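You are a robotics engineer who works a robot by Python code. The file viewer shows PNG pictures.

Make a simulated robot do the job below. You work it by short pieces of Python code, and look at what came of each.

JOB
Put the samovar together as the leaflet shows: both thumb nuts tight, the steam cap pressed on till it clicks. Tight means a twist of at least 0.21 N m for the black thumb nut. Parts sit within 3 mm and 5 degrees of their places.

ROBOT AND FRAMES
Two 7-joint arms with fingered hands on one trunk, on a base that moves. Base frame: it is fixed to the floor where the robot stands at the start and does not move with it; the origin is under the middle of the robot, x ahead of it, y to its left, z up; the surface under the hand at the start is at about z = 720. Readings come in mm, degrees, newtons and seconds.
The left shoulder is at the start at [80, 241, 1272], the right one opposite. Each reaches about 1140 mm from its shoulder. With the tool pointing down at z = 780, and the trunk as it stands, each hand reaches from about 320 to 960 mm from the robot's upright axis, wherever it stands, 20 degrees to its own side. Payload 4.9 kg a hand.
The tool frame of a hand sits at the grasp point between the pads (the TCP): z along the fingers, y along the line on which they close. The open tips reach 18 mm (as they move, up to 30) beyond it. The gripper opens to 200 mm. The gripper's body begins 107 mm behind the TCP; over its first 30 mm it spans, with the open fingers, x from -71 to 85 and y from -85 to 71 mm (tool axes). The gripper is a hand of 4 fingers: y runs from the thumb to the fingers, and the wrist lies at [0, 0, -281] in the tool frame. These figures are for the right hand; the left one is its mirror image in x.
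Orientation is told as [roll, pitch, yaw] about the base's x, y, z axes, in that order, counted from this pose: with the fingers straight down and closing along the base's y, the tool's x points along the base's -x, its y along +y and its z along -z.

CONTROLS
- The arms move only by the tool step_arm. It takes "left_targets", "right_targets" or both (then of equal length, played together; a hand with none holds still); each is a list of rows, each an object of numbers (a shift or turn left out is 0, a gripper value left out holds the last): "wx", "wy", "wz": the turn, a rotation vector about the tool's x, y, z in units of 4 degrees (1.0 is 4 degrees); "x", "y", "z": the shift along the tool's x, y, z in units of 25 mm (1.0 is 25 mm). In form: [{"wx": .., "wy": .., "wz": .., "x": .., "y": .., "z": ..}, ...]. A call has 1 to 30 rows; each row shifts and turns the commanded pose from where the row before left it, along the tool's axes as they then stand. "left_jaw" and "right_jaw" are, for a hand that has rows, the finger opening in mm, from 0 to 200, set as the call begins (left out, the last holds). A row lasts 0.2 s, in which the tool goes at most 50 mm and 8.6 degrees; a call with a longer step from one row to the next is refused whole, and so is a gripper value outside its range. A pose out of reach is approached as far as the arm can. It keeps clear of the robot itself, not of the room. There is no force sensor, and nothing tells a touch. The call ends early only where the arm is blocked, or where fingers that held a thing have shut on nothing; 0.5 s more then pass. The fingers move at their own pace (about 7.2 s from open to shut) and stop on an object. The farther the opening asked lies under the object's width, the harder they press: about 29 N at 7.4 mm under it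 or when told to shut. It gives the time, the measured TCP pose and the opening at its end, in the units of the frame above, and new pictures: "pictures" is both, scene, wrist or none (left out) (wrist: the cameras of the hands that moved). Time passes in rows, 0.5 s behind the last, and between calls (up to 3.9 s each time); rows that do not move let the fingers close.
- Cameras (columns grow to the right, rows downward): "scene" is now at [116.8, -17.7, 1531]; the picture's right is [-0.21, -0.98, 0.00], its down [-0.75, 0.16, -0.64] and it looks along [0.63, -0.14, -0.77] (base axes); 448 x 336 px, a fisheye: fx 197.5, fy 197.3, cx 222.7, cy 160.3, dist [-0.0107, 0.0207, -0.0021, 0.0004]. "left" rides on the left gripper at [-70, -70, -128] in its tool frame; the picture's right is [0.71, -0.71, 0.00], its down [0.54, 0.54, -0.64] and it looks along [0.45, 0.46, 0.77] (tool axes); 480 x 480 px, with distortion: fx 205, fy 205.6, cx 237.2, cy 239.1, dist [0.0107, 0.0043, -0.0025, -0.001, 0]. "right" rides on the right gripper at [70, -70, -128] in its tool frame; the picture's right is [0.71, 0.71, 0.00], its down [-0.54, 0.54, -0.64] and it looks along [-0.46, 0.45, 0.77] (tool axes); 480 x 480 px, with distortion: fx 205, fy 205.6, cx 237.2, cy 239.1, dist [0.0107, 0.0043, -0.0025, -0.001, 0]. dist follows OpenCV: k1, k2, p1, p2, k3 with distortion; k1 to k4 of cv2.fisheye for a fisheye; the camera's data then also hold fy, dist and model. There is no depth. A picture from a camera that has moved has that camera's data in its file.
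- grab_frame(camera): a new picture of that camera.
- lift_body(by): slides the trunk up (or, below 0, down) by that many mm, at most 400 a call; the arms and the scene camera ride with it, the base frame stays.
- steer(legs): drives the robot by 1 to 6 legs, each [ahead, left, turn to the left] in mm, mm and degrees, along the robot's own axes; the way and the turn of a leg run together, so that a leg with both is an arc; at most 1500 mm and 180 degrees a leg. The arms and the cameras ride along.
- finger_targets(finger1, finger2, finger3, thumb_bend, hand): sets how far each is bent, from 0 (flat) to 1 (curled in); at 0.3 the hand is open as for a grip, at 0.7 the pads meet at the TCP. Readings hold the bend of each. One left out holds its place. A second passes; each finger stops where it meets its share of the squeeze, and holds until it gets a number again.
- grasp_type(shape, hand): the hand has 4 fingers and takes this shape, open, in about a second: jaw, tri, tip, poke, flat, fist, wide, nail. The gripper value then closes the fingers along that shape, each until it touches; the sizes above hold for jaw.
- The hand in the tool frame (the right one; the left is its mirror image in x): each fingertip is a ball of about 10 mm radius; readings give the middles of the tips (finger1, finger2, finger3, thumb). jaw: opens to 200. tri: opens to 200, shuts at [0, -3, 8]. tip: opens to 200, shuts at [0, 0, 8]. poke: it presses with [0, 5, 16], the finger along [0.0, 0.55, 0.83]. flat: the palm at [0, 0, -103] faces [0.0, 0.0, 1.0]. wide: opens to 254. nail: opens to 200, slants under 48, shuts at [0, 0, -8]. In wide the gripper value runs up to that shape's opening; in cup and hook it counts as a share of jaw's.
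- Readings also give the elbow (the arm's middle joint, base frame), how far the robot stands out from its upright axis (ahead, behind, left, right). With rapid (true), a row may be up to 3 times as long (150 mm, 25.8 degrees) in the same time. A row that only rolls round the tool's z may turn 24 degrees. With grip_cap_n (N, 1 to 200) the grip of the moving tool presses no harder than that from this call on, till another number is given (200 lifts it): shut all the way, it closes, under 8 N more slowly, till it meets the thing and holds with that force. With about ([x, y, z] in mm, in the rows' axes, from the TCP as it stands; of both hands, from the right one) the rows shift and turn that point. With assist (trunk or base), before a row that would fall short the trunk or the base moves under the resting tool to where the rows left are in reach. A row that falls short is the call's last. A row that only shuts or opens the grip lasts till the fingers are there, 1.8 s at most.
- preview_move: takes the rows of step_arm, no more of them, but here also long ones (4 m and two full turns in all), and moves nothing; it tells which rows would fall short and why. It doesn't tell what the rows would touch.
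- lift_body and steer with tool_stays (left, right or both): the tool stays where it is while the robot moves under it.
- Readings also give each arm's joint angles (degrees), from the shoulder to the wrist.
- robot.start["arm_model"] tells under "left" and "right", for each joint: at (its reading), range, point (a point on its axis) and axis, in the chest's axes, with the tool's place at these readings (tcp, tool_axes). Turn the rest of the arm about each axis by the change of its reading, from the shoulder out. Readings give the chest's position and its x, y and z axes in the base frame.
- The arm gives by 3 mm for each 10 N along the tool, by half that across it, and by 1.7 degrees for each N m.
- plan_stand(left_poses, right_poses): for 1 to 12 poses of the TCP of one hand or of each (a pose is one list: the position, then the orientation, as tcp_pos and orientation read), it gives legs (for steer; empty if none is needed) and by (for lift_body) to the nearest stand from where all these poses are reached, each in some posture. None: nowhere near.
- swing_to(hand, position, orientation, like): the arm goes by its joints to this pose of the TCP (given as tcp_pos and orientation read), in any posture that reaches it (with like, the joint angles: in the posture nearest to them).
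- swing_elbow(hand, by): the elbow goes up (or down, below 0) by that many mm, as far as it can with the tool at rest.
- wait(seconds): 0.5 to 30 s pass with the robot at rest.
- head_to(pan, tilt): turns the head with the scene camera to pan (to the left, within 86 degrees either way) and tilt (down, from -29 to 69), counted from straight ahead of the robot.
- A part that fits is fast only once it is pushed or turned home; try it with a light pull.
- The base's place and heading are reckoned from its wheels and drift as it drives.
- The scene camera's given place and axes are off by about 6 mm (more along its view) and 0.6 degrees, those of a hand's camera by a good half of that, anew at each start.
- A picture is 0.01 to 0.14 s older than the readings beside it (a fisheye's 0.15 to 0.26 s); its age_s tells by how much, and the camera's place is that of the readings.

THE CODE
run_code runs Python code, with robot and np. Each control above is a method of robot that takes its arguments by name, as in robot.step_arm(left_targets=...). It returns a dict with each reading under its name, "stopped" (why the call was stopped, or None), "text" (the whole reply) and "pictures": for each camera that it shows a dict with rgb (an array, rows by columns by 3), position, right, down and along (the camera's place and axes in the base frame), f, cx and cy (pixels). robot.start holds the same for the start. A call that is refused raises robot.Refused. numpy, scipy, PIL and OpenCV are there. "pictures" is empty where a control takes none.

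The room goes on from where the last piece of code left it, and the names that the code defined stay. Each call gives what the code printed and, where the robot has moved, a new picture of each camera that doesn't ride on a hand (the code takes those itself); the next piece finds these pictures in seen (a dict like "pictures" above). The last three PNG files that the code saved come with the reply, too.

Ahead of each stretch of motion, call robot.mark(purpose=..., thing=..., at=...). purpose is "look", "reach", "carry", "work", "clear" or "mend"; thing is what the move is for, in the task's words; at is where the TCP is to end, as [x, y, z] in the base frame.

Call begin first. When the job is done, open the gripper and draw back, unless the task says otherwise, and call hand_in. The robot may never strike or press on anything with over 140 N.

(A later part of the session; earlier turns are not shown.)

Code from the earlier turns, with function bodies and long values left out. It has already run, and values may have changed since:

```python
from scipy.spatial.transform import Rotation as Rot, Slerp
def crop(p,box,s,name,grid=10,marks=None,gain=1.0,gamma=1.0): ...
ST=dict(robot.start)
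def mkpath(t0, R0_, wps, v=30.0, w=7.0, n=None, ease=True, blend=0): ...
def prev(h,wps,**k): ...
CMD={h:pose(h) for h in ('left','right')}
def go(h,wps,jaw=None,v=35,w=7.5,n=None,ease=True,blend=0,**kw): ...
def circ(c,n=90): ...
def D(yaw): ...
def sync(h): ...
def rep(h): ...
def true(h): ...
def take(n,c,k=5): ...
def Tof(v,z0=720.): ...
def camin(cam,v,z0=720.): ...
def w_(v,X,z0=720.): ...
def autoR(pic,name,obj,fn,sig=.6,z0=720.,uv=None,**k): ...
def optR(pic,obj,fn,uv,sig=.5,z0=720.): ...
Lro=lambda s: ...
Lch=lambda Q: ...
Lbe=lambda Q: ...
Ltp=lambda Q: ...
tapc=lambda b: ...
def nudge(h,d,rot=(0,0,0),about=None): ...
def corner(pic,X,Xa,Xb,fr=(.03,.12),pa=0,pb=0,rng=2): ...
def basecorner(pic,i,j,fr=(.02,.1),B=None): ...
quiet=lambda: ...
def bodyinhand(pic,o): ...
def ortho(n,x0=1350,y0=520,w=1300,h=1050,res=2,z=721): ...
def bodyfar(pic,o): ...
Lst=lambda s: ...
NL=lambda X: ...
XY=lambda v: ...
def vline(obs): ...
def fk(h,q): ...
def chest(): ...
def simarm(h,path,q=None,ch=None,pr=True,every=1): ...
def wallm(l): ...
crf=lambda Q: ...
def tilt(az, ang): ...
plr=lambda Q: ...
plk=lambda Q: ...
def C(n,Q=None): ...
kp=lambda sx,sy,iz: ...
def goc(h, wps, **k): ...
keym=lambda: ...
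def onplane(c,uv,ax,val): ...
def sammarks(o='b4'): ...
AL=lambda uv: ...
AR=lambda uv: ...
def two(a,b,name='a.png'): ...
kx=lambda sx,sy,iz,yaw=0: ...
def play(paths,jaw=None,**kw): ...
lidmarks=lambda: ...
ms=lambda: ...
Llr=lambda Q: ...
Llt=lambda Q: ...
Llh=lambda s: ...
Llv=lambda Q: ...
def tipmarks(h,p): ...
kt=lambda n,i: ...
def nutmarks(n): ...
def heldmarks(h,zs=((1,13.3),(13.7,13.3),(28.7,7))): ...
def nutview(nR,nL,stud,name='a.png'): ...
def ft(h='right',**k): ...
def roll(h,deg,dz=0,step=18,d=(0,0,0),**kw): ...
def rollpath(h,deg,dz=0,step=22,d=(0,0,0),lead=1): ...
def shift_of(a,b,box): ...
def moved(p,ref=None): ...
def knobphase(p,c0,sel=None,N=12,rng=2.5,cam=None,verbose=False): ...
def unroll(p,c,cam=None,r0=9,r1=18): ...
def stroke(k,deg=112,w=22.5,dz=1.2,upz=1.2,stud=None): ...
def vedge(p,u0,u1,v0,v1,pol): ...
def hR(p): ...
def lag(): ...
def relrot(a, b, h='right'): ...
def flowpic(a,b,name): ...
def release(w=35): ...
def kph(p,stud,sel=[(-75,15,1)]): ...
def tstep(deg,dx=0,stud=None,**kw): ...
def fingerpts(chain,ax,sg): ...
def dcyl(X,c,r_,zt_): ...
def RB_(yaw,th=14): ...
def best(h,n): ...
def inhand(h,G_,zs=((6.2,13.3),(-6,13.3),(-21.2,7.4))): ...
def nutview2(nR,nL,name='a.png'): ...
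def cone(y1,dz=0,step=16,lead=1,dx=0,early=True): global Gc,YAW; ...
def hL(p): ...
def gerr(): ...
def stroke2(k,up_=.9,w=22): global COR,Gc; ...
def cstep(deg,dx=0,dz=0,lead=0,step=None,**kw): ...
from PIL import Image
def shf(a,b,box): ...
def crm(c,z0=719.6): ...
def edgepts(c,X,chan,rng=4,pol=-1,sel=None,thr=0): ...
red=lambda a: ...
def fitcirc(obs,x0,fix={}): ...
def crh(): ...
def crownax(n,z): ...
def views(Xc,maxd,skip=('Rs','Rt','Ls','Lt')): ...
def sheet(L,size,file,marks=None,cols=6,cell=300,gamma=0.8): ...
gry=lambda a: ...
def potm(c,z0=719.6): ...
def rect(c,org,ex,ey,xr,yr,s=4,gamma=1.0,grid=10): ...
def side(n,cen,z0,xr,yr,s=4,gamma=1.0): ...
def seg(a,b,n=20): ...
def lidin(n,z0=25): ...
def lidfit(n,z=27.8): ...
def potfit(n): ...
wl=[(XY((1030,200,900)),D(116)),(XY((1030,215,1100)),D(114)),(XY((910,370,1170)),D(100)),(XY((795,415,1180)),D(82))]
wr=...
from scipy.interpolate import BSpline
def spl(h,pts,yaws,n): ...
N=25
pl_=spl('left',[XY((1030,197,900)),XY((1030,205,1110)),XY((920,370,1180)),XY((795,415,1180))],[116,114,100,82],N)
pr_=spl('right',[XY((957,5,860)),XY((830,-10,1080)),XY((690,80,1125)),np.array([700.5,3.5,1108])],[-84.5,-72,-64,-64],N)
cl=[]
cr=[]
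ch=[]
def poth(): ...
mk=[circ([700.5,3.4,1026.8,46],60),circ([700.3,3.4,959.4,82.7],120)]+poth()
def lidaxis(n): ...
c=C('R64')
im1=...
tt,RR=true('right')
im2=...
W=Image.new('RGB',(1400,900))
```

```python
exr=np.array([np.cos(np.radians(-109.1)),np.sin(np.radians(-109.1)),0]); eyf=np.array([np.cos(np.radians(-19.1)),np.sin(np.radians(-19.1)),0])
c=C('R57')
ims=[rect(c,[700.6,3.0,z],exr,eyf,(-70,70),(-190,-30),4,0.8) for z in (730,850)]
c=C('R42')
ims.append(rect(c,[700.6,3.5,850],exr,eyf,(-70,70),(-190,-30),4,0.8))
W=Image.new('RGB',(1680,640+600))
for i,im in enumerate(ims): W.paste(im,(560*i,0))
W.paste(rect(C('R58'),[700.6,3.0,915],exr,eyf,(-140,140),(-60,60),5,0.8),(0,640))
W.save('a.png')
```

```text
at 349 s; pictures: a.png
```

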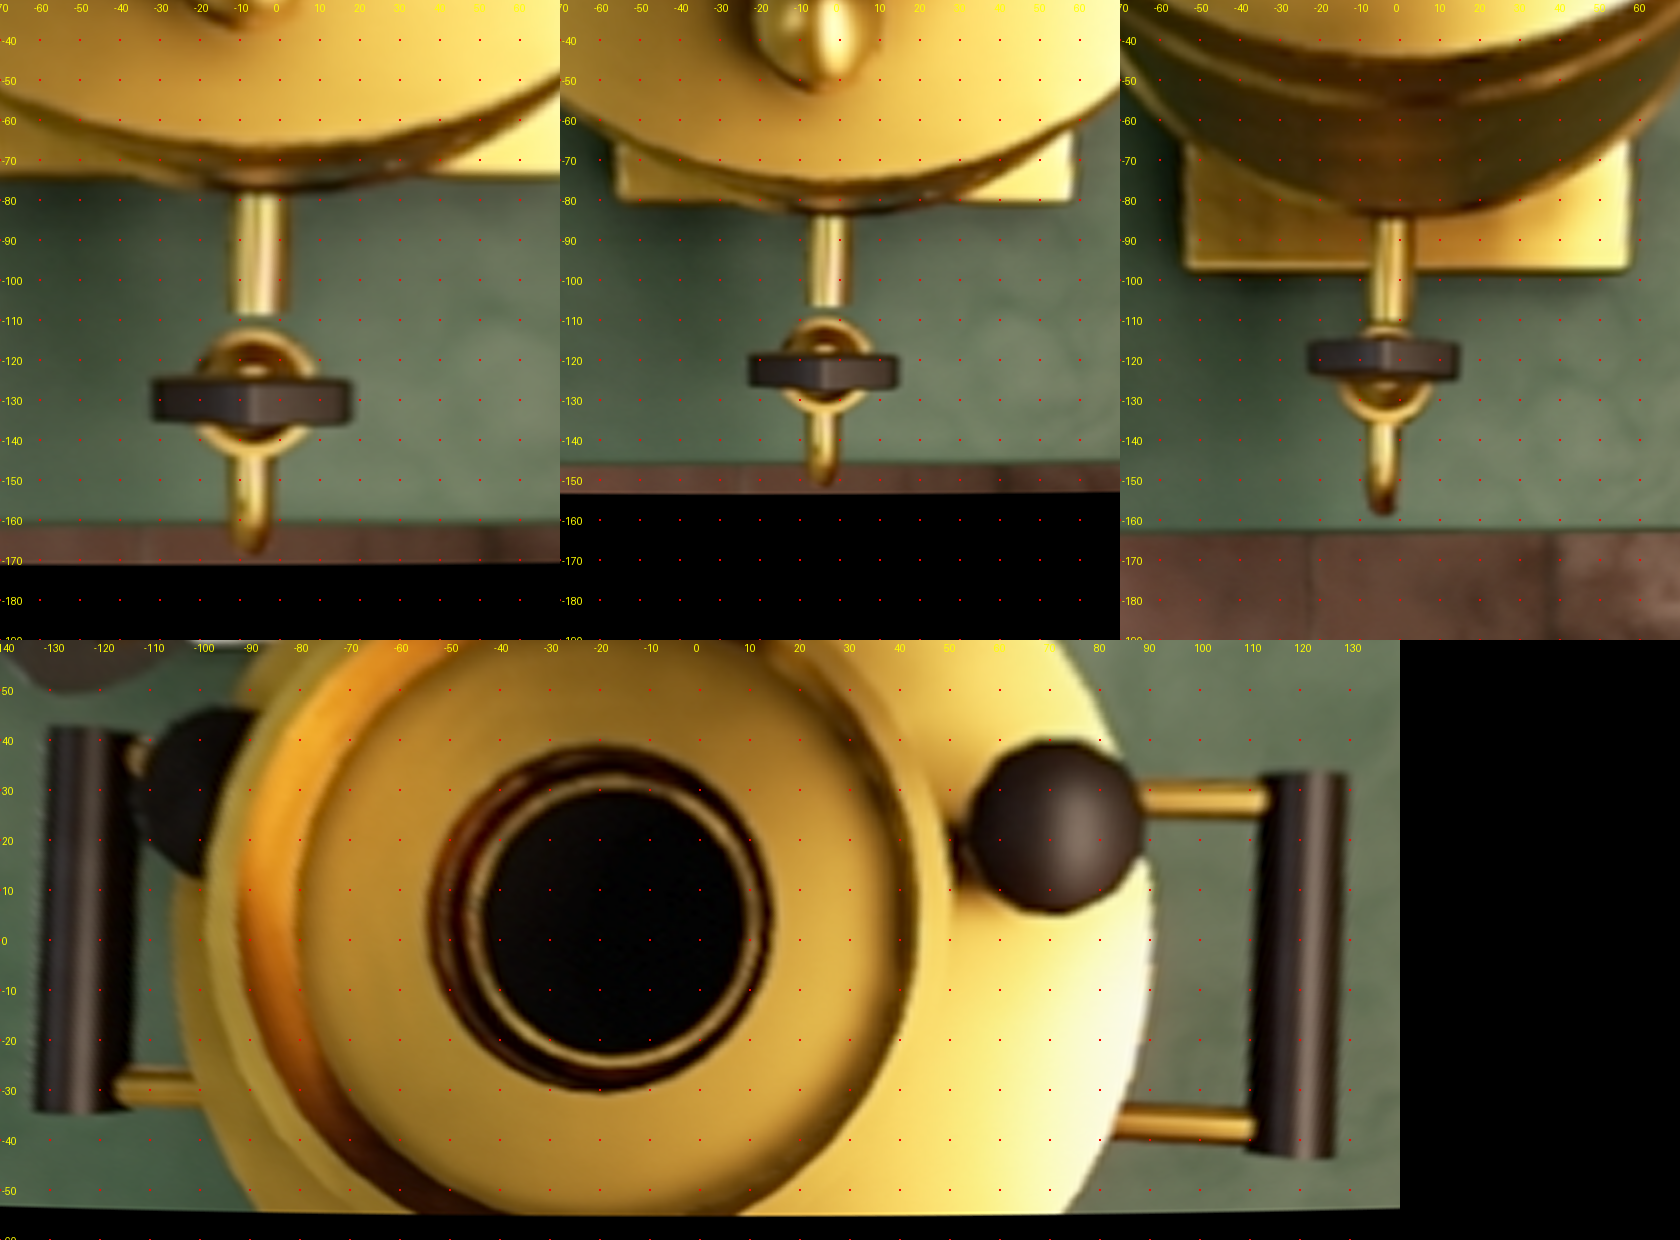

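```python
robot.mark(purpose="carry",thing="teapot",at=[700.8,2.7,1065])
r=goc('right',[(np.array([700.8,2.7,1092]),D(-65.2)),(np.array([700.8,2.7,1070]),D(-65.2))],v=10)
take('R65','right');take('L61','left'); rep('right')
print(lidaxis('R65'),potfit('R65'))
tt,RR=true('right'); print('foot',tt+RR@np.array([-0.6,0.6,50.3]),'mouth',tt+RR@np.array([0,0.1,-35.6]))
mk=[circ([701.5,2.4,1026.8,46],60),circ([701.5,2.4,1026.8,42.3],60)]+poth()
two(crop(C('R65'),(160,110,320,230),6,None,grid=20,marks=mk,gamma=0.7),crop(C('L61'),(205,235,275,325),10,None,grid=10,marks=mk,gamma=0.7),'a.png')
```

```text
right t 351.1 pos [701.8, 4.6, 1067.3] ori [0.0, -0.3, -64.7] w 97.1 q [-5.6, 93.9, -83.5, 93.3, 93.8, -96.3, 56.1] elb [590.7, -394.4, 1301.4] stop None
   err [ 1.   1.9 -2.7] [-0.3 -0.1  0.5]
   cam-tcp right [ 702.5    5.  1067.7] [0.02, -0.28, -64.73] err [ 1.7  2.3 -2.3] [-0.24, -0.14, 0.47]
   tips [[57.4, 0.4, 7.2], [-0.1, 58.7, 8.0], [-58.7, -0.4, 8.0], [0.2, -56.4, 8.3]] [0.51, 0.5, 0.5, 0.51]
((array([701.1,   3.3, 959.4,  82.9]), 0.1539975350852103), (array([700.9,   3.4, 959.8,  82.8]), 0.1533356813707769), 73) ((array([ -0.1,   0.3, -35.7,  26.6]), 0.08648807811121095), (array([-0.5,  0.7, -2.7, 52.6]), 0.056482415024483146))
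foot [ 703.4    4.5 1017.4] mouth [ 702.5    5.2 1103.3]
at 351 s; pictures: scene, a.png
```

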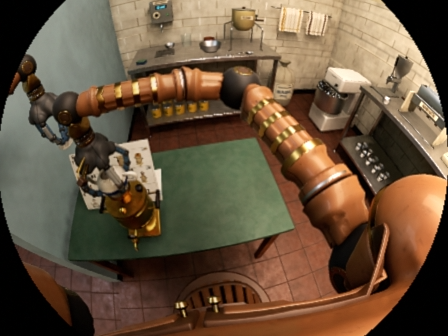

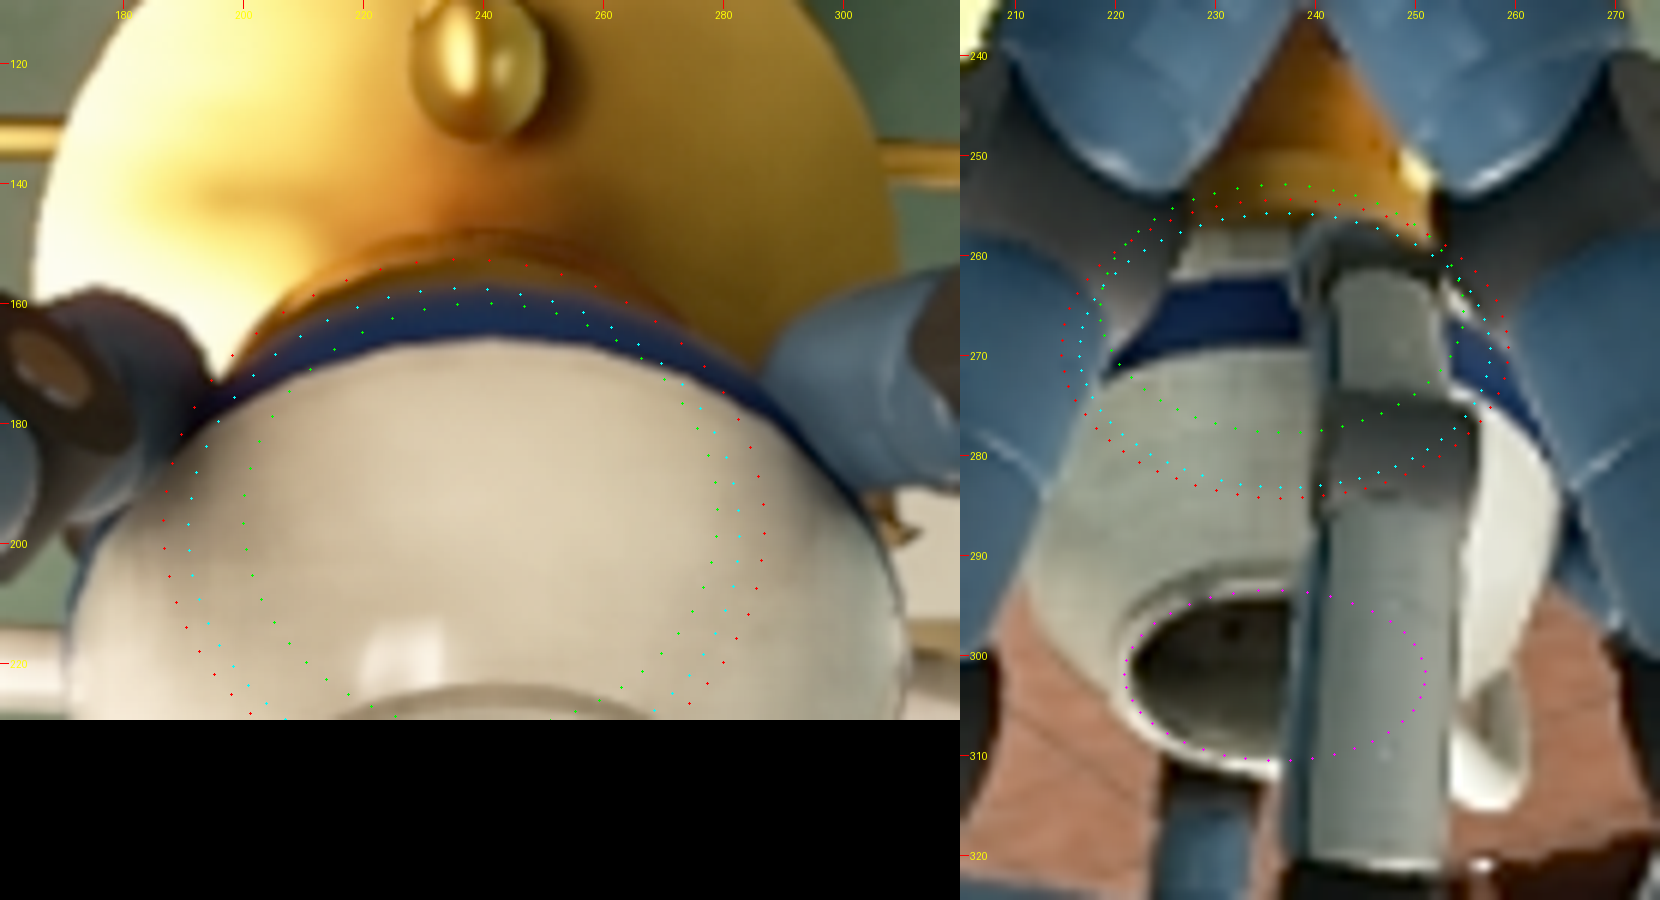

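```python
r=go('right',[nudge('right',np.array([-1.9,-1.3,0]),)],n=2)
take('R66','right'); rep('right')
la=lidaxis('R66');print(la)
tt,RR=true('right'); ft=tt+RR@np.array([-0.5,0.6,50.3]); off=(la[0][0][:2]+la[1][0][:2])/2+np.array([0.2,0.3])-ft[:2]; print('foot',ft,'off',off)
if np.linalg.norm(off)<1.3:
    r=go('right',[nudge('right',np.array([off[0]*0.6,off[1]*0.6,-5.0]))],n=3)
    take('R67','right');take('L62','left'); rep('right')
    la=lidaxis('R67');print(la,potfit('R67'))
    tt,RR=true('right'); ft=tt+RR@np.array([-0.5,0.6,50.3]);print(ft)
    two(crop(C('R67'),(160,110,320,230),6,None,grid=20,gamma=0.7),crop(C('L62'),(205,235,275,325),10,None,grid=10,gamma=0.7),'a.png')
```

```text
right t 351.7 pos [699.0, 3.1, 1067.6] ori [0.0, -0.3, -64.7] w 97.1 q [-5.3, 93.9, -83.4, 93.9, 93.8, -96.4, 56.4] elb [592.5, -399.2, 1300.4] stop None
   err [ 0.1  1.7 -2.4] [-0.3 -0.1  0.5]
   cam-tcp right [ 699.9    2.6 1068.3] [0.07, -0.3, -64.76] err [ 1.   1.2 -1.7] [-0.24, -0.19, 0.44]
   tips [[57.4, 0.4, 7.2], [-0.1, 58.7, 8.0], [-58.7, -0.4, 8.0], [0.2, -56.4, 8.3]] [0.51, 0.5, 0.5, 0.51]
((array([700.7,   2.9, 959.4,  83. ]), 0.14943298419288453), (array([700.5,   2.9, 959.9,  82.8]), 0.15387357547139402), 71)
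foot [ 700.8    2.2 1018. ] off [0. 1.]
right t 352.6 pos [698.4, 2.7, 1063.9] ori [-0.1, -0.3, -64.7] w 97.1 q [-5.2, 93.6, -83.6, 94.0, 93.5, -96.2, 56.4] elb [587.6, -400.1, 1300.4] stop None
   err [-0.5  0.7 -1.1] [-0.3 -0.   0.5]
   cam-tcp right [ 699.6    2.4 1064.4] [0.01, -0.31, -64.75] err [ 0.7  0.4 -0.6] [-0.27, -0.14, 0.45]
   tips [[57.4, 0.4, 7.2], [-0.1, 58.7, 8.0], [-58.7, -0.4, 8.0], [0.2, -56.4, 8.3]] [0.51, 0.5, 0.5, 0.51]
((array([700.1,   2.8, 959.4,  82.8]), 0.14548345911487104), (array([700.1,   2.9, 959.6,  82.8]), 0.14539743757931944), 71) ((array([ -0.2,   0.4, -35.6,  26.6]), 0.08145197791638381), (array([-0.6,  0.8, -2.6, 52.7]), 0.06441261972111434))
[ 700.4    1.9 1014.1]
at 353 s; pictures: scene, a.png
```

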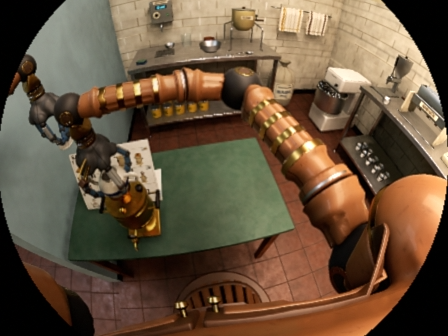

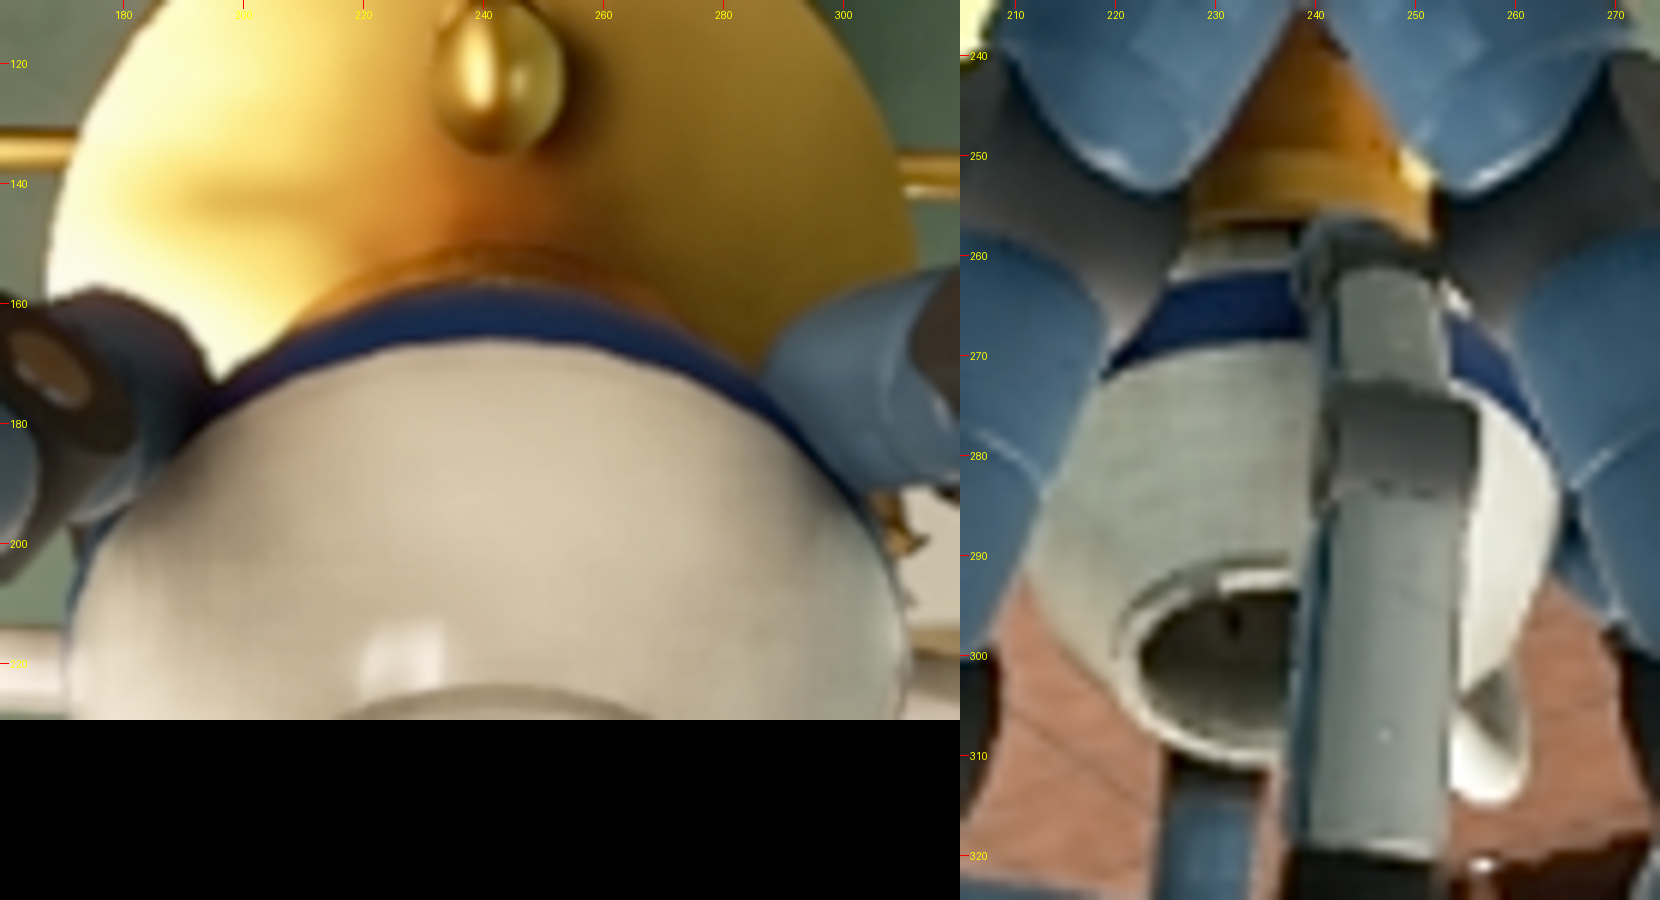

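```python
robot.mark(purpose="clear",thing="teapot",at=[700,2.5,1145])
tr,Rr=CMD['right']
pr_=[(tr+np.array([0,0,z]),Rr) for z in (-0.8,-1.0,4,20,42,64,80)]
r=play({'right':pr_},jaw={'right':128})
take('R68','right');take('L63','left'); rep('right')
c=C('R68'); la=lidaxis('R68');print(la)
uv=edgepts(c,circ([700.3,2.8,1099.7,26.6],60),gry,rng=3,pol=1,thr=15)
print(fitcirc([(c,uv)],[700,3,1099.7,26.6],{3:26.6}),fitcirc([(c,uv)],[700,3,1099.7,26.6],{2:1099.7}))
c2=C('L63')
uv2=edgepts(c2,circ([700.3,2.8,1099.7,26.6],60),gry,rng=3,pol=1,thr=15)
print(fitcirc([(c,uv),(c2,uv2)],[700,3,1099.7,26.6]),fitcirc([(c2,uv2)],[700,3,1099.7,26.6],{2:1099.7}))
mk=[circ([700.3,2.8,1099.7,26.6],40),circ([700.3,2.8,959.4,82.8],100)]
two(crop(c,(110,60,370,300),4,None,grid=20,marks=mk),crop(c2,(195,235,285,335),9,None,grid=10,gamma=0.7,marks=mk),'a.png')
```

```text
right t 355.6 pos [698.4, 5.1, 1143.2] ori [-0.2, 0.1, -64.7] w 127.2 q [-6.3, 98.6, -79.0, 90.7, 98.8, -100.7, 55.4] elb [589.2, -387.2, 1345.0] stop None
   err [-0.5  3.1 -1.8] [0.  0.2 0.5]
   cam-tcp right [ 698.8    5.6 1142.8] [-0.21, 0.14, -64.69] err [-0.1  3.5 -2.2] [0.04, 0.25, 0.51]
   tips [[73.9, 1.1, 8.3], [0.6, 74.9, 8.0], [-73.7, 0.2, 7.9], [0.2, -73.4, 7.5]] [0.44, 0.44, 0.44, 0.44]
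((array([699.6,   3.3, 959.4,  82.9]), 0.14420047897986876), (array([699.5,   3.3, 959.7,  82.8]), 0.14470053561097984), 88)
(array([ 700.9,    2.1, 1097.1,   26.6]), 0.2893381604222167) (array([ 699.4,    2.6, 1099.7,   26.2]), 0.31592716312846747)
(array([ 699.9,    2. , 1098.9,   26.1]), 0.6853686859303956) (array([ 701.9,    1.6, 1099.7,   26.6]), 0.6008690966420858)
at 356 s; pictures: scene, a.png
```

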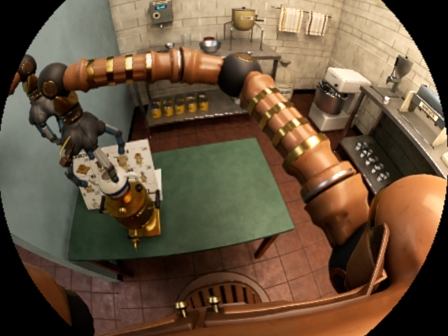

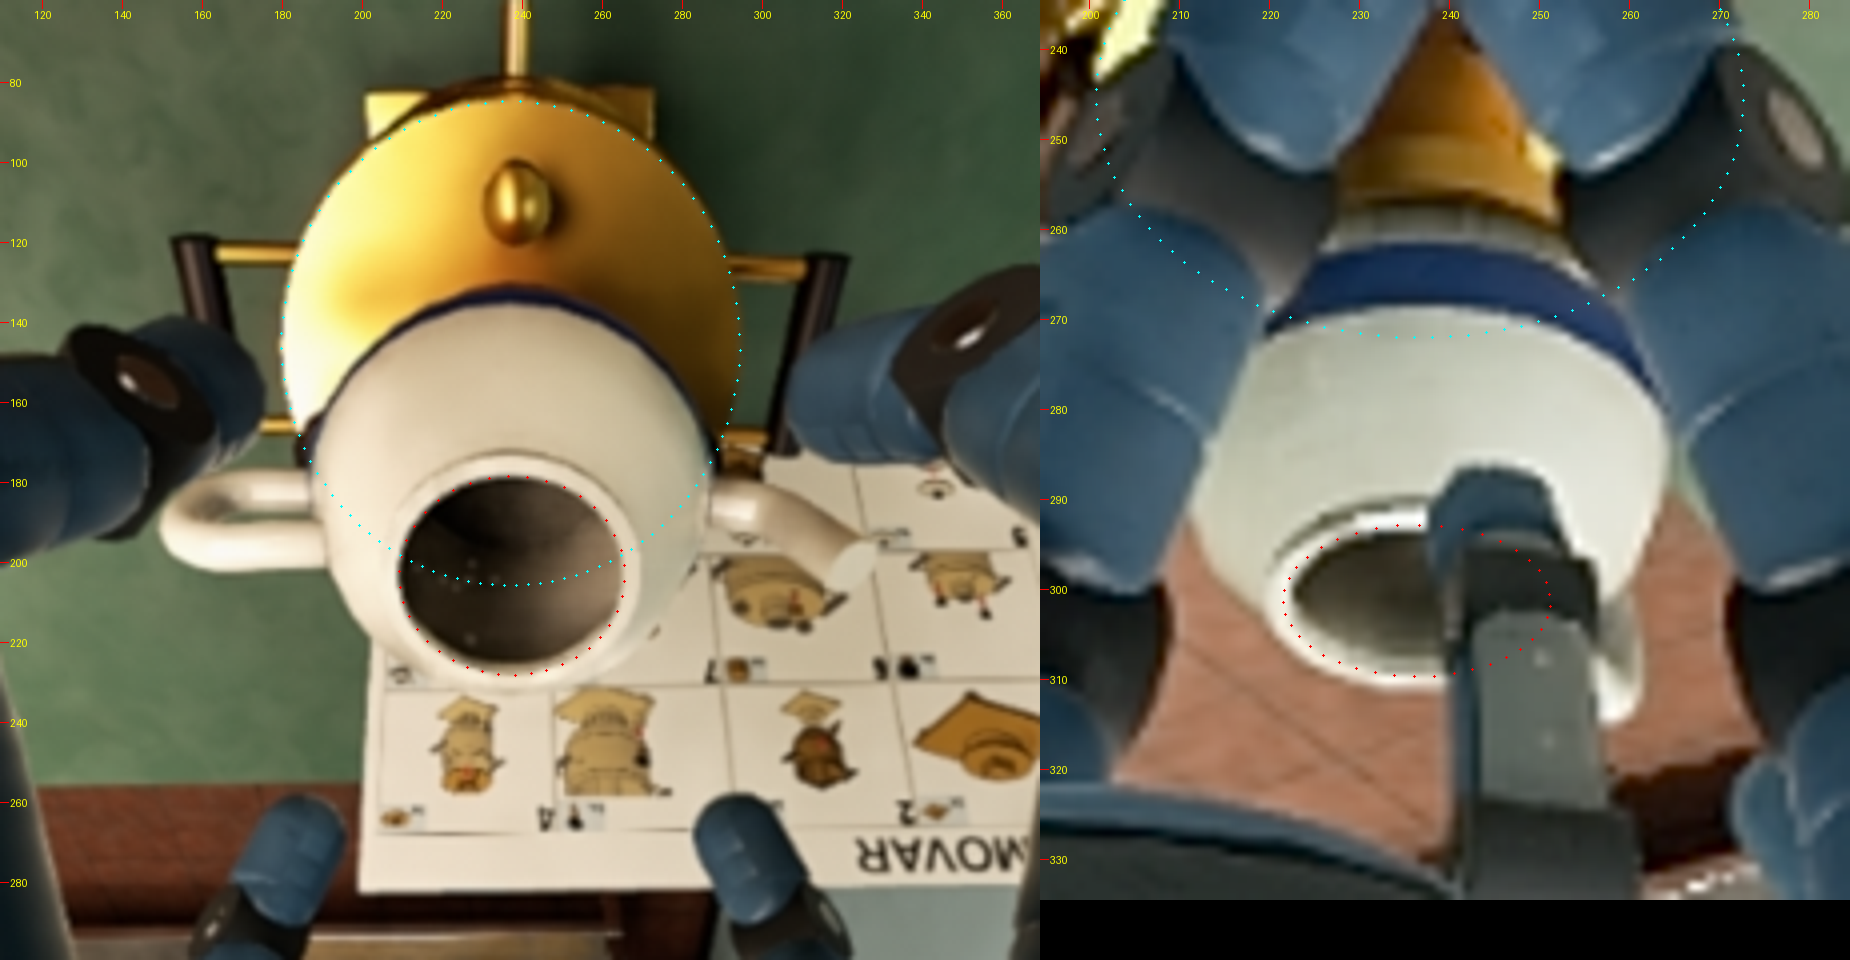

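```python
robot.mark(purpose="carry",thing="teapot lid",at=[700.5,2.5,1132])
sync('left');sync('right')
N=12
pl_=spl('left',[XY((730,320,1190)),np.array([700.8,2.3,1188])],[99,116],N)
pr_=spl('right',[XY((590,160,1178)),XY((480,55,1185))],[-48,-21],N)
prev('right',[(XY((590,160,1178)),D(-48)),(XY((480,55,1185)),D(-21))])
r=play({'left':pl_,'right':pr_})
take('R69','right');take('L64','left');take('S19','scene'); rep('right');rep('left')
print(lidfit('L64'),shf('L60','L64',(228,208,250,228)))
def lidh(z=28.3,c0=(-0.8,-1.6)):
    tt,RR=true('left'); f=lambda X:(X@RR.T)+tt
    return [f(circ([*c0,z,32.1],50)),f(circ([*c0,z+8.3,24.5],40))]
mk=[circ([700.5,2.4,1099.7,26.6],40),circ([700.5,2.4,1066.7,52.7],70),circ([700.5,2.8,959.4,82.8],100)]+lidh()
two(crop(C('L64'),(160,90,320,250),6,None,grid=20,marks=mk),crop(C('R69'),(185,250,295,360),9,None,grid=10,gamma=0.8,marks=mk),'a.png')
print(ST['stands out'],NL(np.array(ST['left_elbow'])))
```

```text
11 every row is in reach
right fingertips at the last pose, as now bent (base frame): [[404.0, -74.0, 1176.0], [499.0, -33.0, 1176.0], [541.0, -129.0, 1176.0], [446.0, -170.0, 1176.0]]
left t 358.5 pos [702.4, 3.2, 1189.2] ori [0.0, 0.4, 115.9] w 9.6 q [67.1, 110.8, -71.3, 126.5, 117.3, -91.3, -72.9] elb [595.1, 405.0, 1438.2] stop None
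   err [1.6 0.9 1.2] [-0.4 -0.2 -0.1]
right t 358.5 pos [470.9, -103.3, 1184.8] ori [0.1, 0.0, -21.1] w 127.1 q [9.6, 104.5, -67.3, 129.4, 115.4, -97.5, 37.6] elb [545.5, -505.5, 1394.0] stop None
   err [-1.4 -1.5 -0.2] [ 0.1 -0.  -0.1]
   cam-tcp right [ 472.8 -103.5 1185. ] [0.12, -0.04, -21.16] err [ 0.5 -1.7  0. ] [0.1, -0.08, -0.16]
   tips [[73.9, 1.1, 8.3], [0.6, 74.9, 8.0], [-73.7, 0.2, 7.9], [0.2, -73.4, 7.5]] [0.44, 0.44, 0.44, 0.44]
   cam-tcp left [ 701.7    2.9 1189.1] [0.04, 0.36, 115.88] err [0.9 0.6 1.1] [-0.34, -0.12, -0.12]
   tips [[-16.1, -1.1, 8.1], [-0.8, 12.3, 9.3], [13.2, -1.1, 9.3], [0.2, -16.3, 7.3]] [0.68, 0.69, 0.68, 0.67]
((array([ 2.6,  1.4, 42.5, 32.1]), 0.2081421033432207), array([-1.3, -2.6, 27.8, 32.1]), 27) ([0.07, -0.62], 0.98)
[604.0, 300.0, 691.0, 361.0] [ 433.8  574.4 1438.2]
at 359 s; pictures: scene, a.png
```

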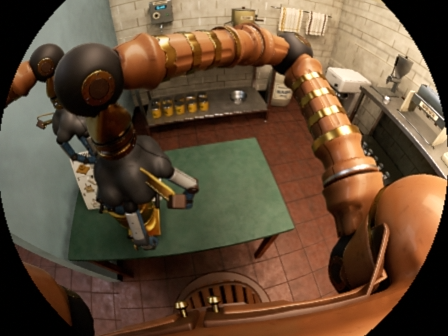

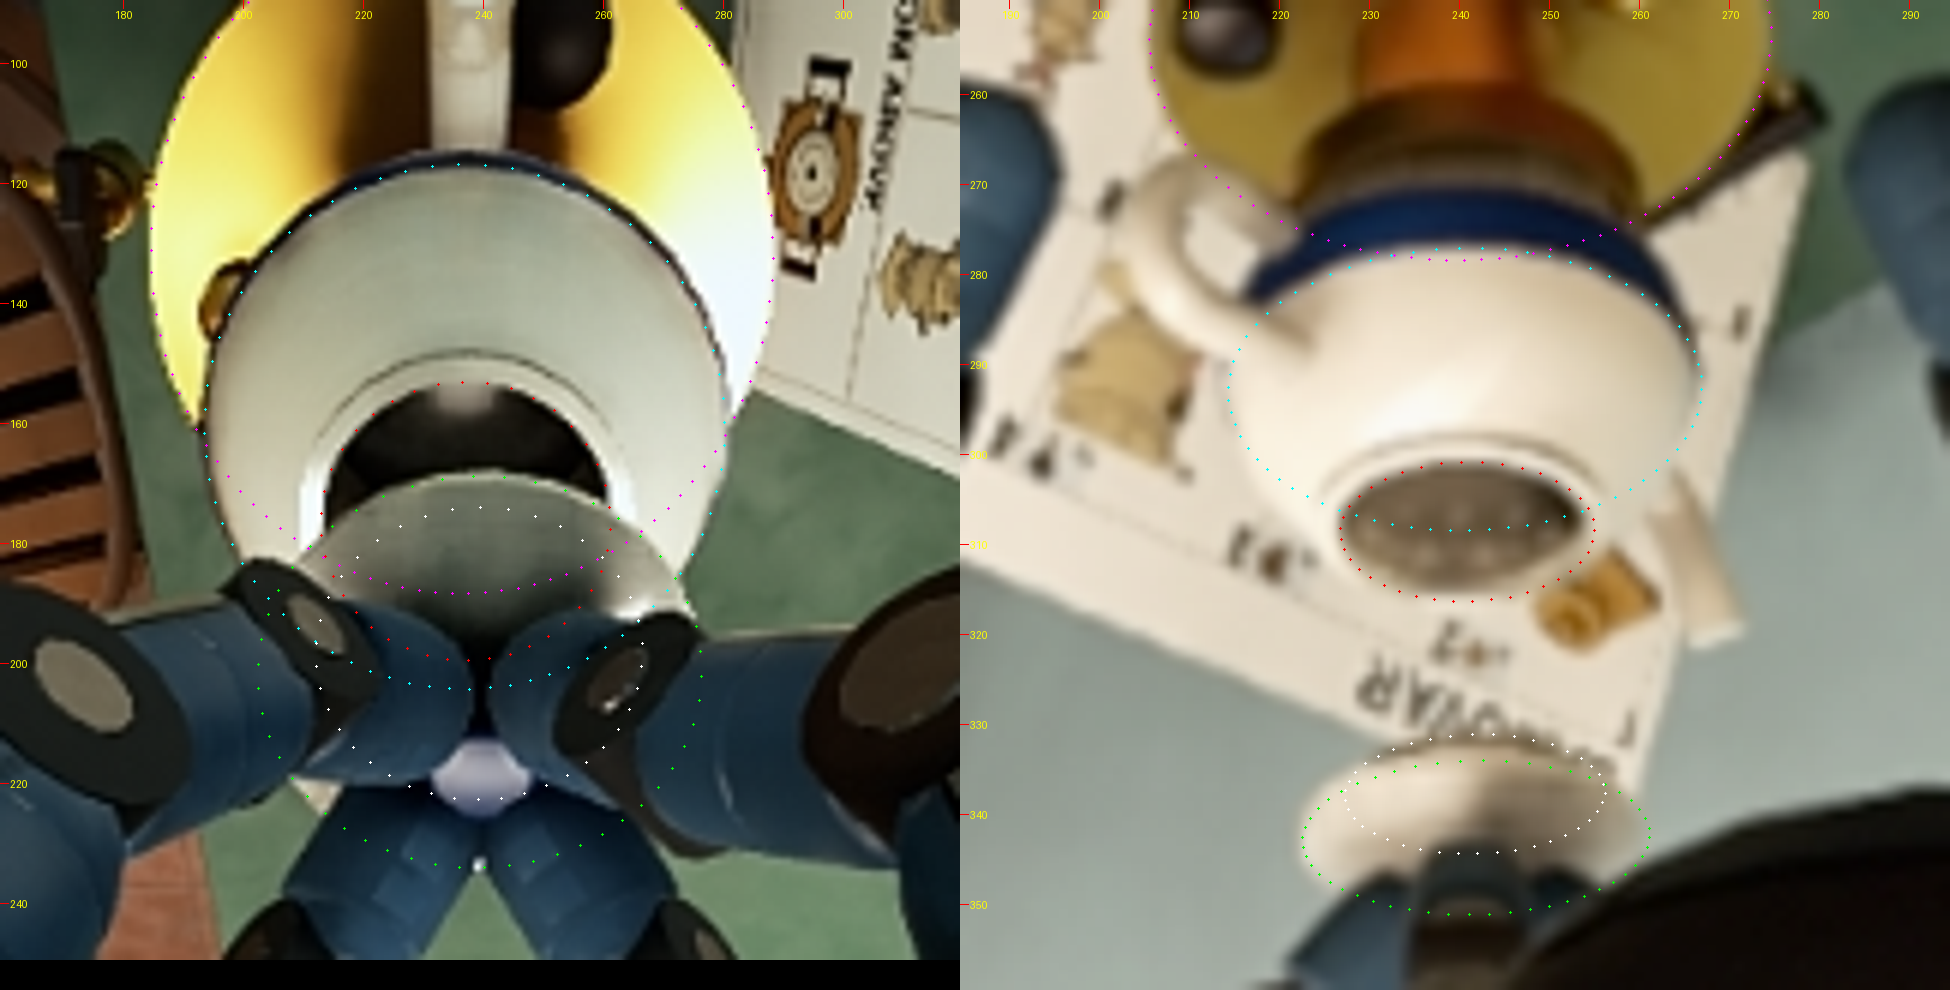

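```python
c=C('L64')
uv=edgepts(c,circ([700.5,2.4,1099.7,26.6],90),gry,rng=3,pol=1,thr=15,sel=lambda u:u[1]<170)
m1=fitcirc([(c,uv)],[700,3,1099.7,26.6],{2:1099.7,3:26.6});print(m1)
def belly(n):
    c=C(n); uv=edgepts(c,circ([700.5,2.4,1066.7,52.7],120),red,rng=3,pol=-1,thr=15,sel=lambda u:u[1]<160)
    return fitcirc([(c,uv)],[700,3,1066.7,52.7],{2:1066.7,3:52.7})
print(belly('L64'))
LH=np.array([-1.0,-1.9,34])
tg=np.array([*m1[0][:2],1099.7+7.5])-D(116)@LH; print(tg)
r=goc('left',[(tg+np.array([0,0,20]),D(116)),(tg,D(116))],v=14)
take('R70','right');take('L65','left'); rep('left')
tt,RR=true('left'); print(belly('L65'),tt+RR@LH)
mk=[circ([700.5,2.4,1099.7,26.6],40),circ([700.5,2.4,1066.7,52.7],70)]+lidh(28.5,(-1,-1.9))
two(crop(C('L65'),(160,110,320,250),6,None,grid=20,marks=mk),crop(C('R70'),(205,275,275,345),14,None,grid=10,gamma=1.3,marks=mk),'a.png')
```

```text
(array([ 700.6,    2.3, 1099.7,   26.6]), 0.10194523470054051)
(array([ 700.5,    2. , 1066.7,   52.7]), 0.11995275455415566)
[ 699.4    0.6 1141.2]
left t 360.2 pos [699.2, 0.5, 1136.7] ori [-0.3, 0.1, 115.8] w 9.6 q [66.0, 108.3, -76.6, 129.8, 112.0, -88.3, -70.6] elb [604.4, 403.2, 1418.3] stop None
   err [-0.2 -0.1 -4.5] [ 0.  -0.3 -0.2]
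   cam-tcp left [ 699.     0.1 1137.9] [-0.29, 0.1, 115.81] err [-0.4 -0.5 -3.3] [0.04, -0.3, -0.19]
   tips [[-16.0, -1.7, 9.5], [-0.8, 12.3, 9.3], [13.2, -1.1, 9.3], [0.2, -16.3, 7.3]] [0.68, 0.69, 0.68, 0.67]
(array([ 700.4,    2. , 1066.7,   52.7]), 0.049770416545381835) [ 700.5    1.8 1103.9]
at 360 s; pictures: scene, a.png
```

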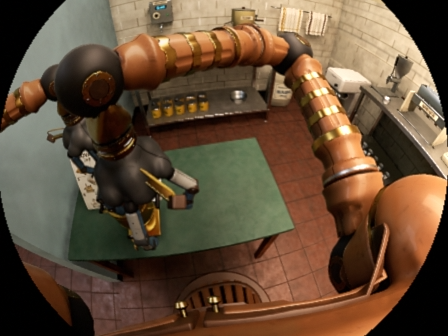

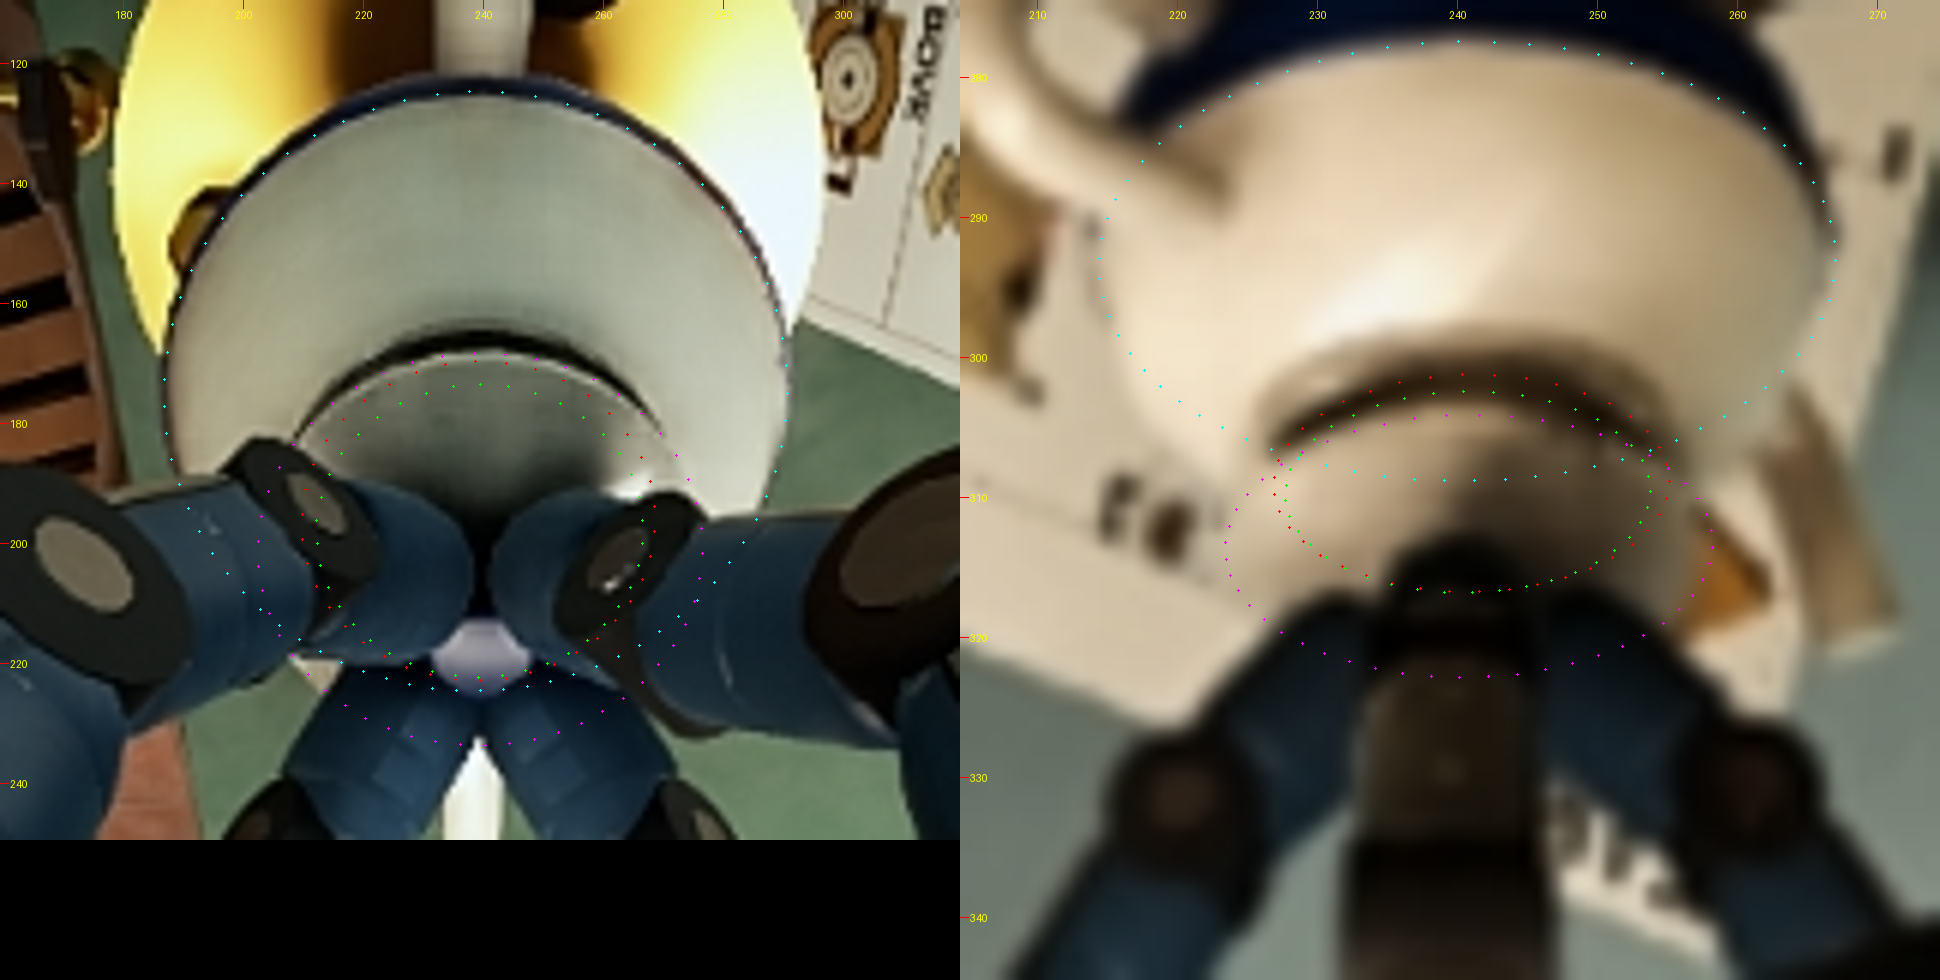

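```python
r=go('left',[nudge('left',np.array([0,0.2,-8.0]))],n=4)
take('R71','right');take('L66','left'); rep('left')
tt,RR=true('left'); print(belly('L66'),tt+RR@LH, shf('L65','L66',(228,208,250,228)),shf('R70','R71',(205,255,275,292)))
mk=[circ([700.5,2.4,1102.7,32.1],40),circ([700.5,2.4,1066.7,52.7],70)]
two(crop(C('L66'),(160,110,320,250),6,None,grid=20,marks=mk),crop(C('R71'),(205,275,275,345),14,None,grid=10,gamma=1.3,marks=mk),'a.png')
```

```text
left t 361.5 pos [697.5, 1.0, 1130.0] ori [-0.2, 0.1, 115.8] w 9.6 q [66.1, 108.3, -77.5, 130.2, 111.3, -87.4, -70.5] elb [603.7, 405.0, 1418.8] stop None
   err [-1.9  0.2 -3.2] [-0.  -0.2 -0.2]
   cam-tcp left [ 698.     0.1 1130.8] [-0.23, 0.11, 115.81] err [-1.4 -0.7 -2.4] [-0.0, -0.25, -0.19]
   tips [[-16.0, -1.7, 9.5], [-0.8, 12.3, 9.3], [13.2, -1.1, 9.3], [0.2, -16.3, 7.3]] [0.68, 0.69, 0.68, 0.67]
(array([ 700. ,    1.7, 1066.7,   52.7]), 0.08260927617288871) [ 699.4    1.9 1096.8] ([0.01, -0.03], 1.0) ([-0.03, 0.02], 1.0)
at 361 s; pictures: scene, a.png
```

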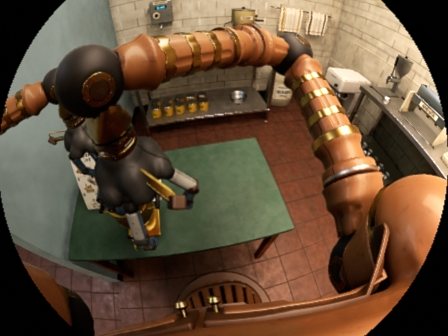

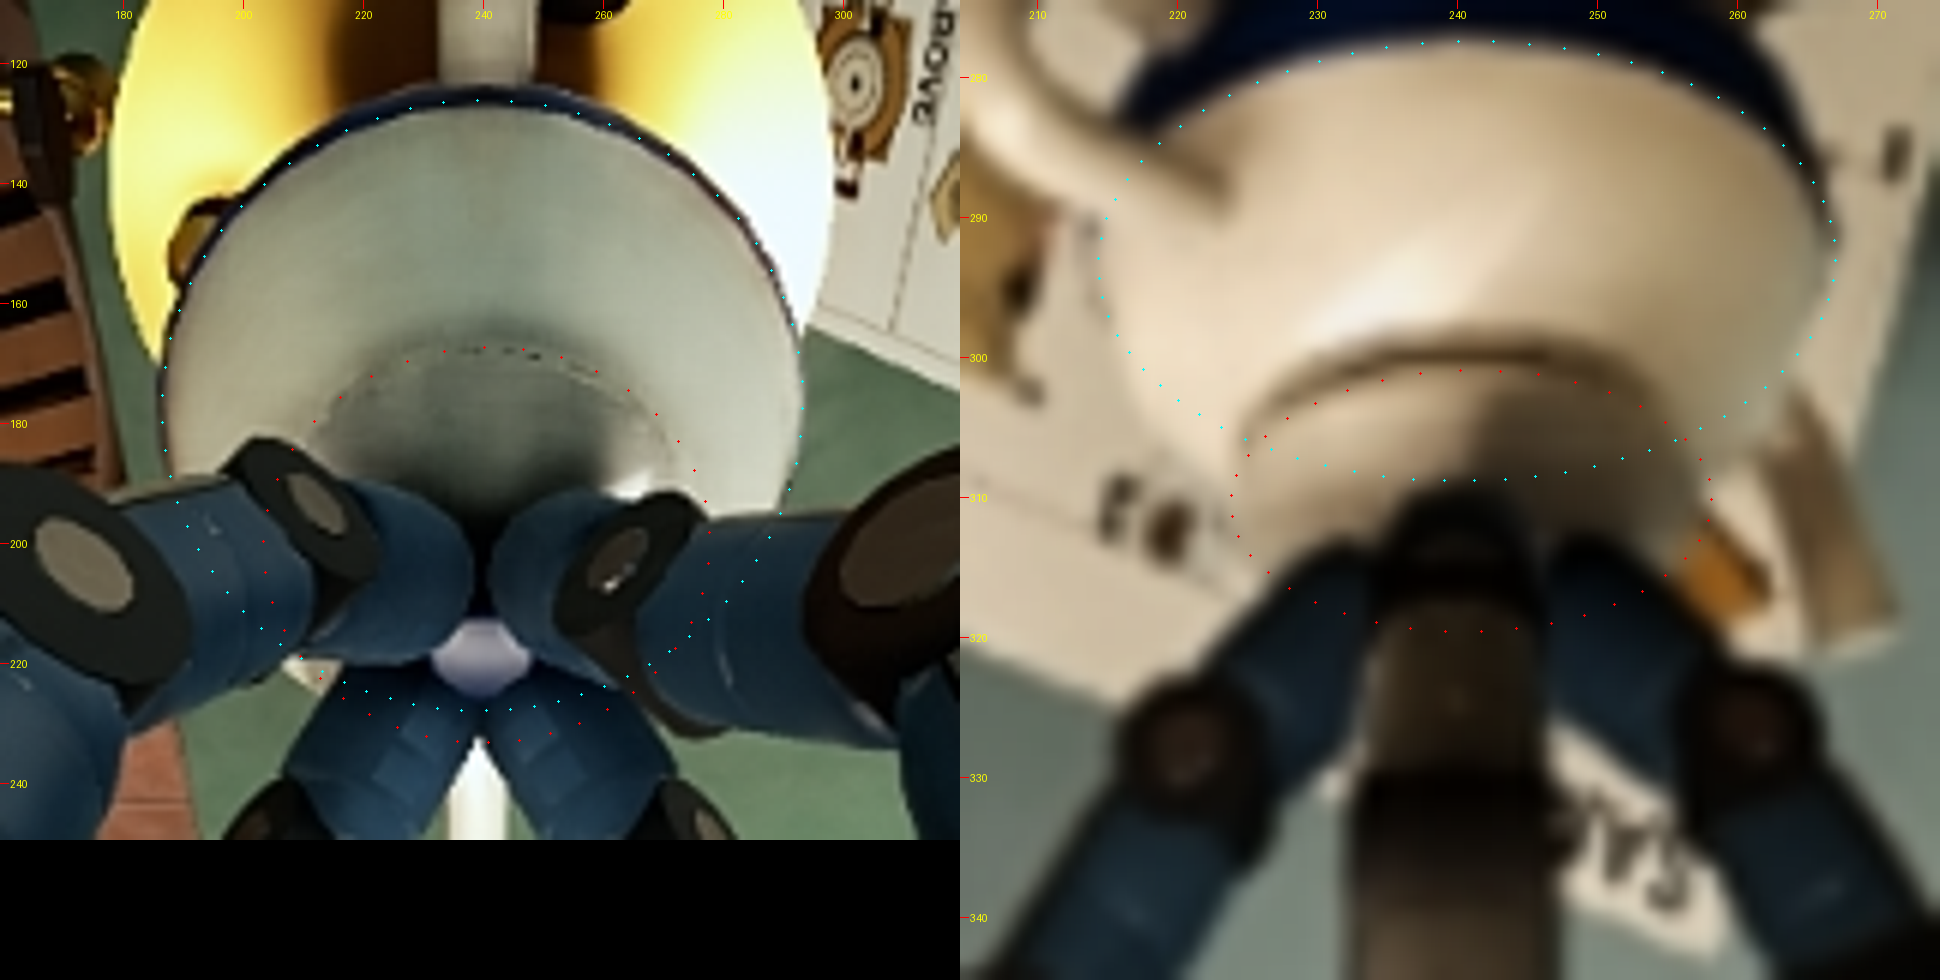

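```python
r=go('left',[nudge('left',np.array([0.4,0,-2.2]))],n=2)
take('R72','right');take('L67','left'); rep('left')
tt,RR=true('left'); print(belly('L67'),tt+RR@LH, 'knob',shf('L66','L67',(228,208,250,228)),'pot',shf('R71','R72',(205,255,275,292)),'fingers',shf('R71','R72',(210,315,270,340)))
two(crop(C('L67'),(160,110,320,250),6,None,grid=20),crop(C('R72'),(205,275,275,345),14,None,grid=10,gamma=1.3,marks=mk),'a.png')
```

```text
left t 362.4 pos [697.6, 1.2, 1130.3] ori [-0.2, 0.1, 115.8] w 10.0 q [66.1, 108.1, -77.7, 130.3, 111.1, -87.3, -70.5] elb [609.5, 405.9, 1415.2] stop None
   err [-2.2  0.4 -0.7] [-0.  -0.2 -0.2]
   cam-tcp left [ 697.9    1.2 1130.5] [-0.23, 0.04, 115.79] err [-1.9  0.4 -0.5] [0.06, -0.22, -0.21]
   tips [[-16.0, -1.7, 9.5], [-0.8, 12.3, 9.3], [13.2, -1.1, 9.3], [0.2, -16.3, 7.3]] [0.68, 0.69, 0.68, 0.67]
(array([ 699.8,    2.3, 1066.7,   52.7]), 0.08318350488326942) [ 699.3    3.  1096.5] knob ([-0.03, -0.05], 1.0) pot ([0.04, -0.01], 1.0) fingers ([0.25, -0.9], 0.992)
at 362 s; pictures: scene, a.png
```

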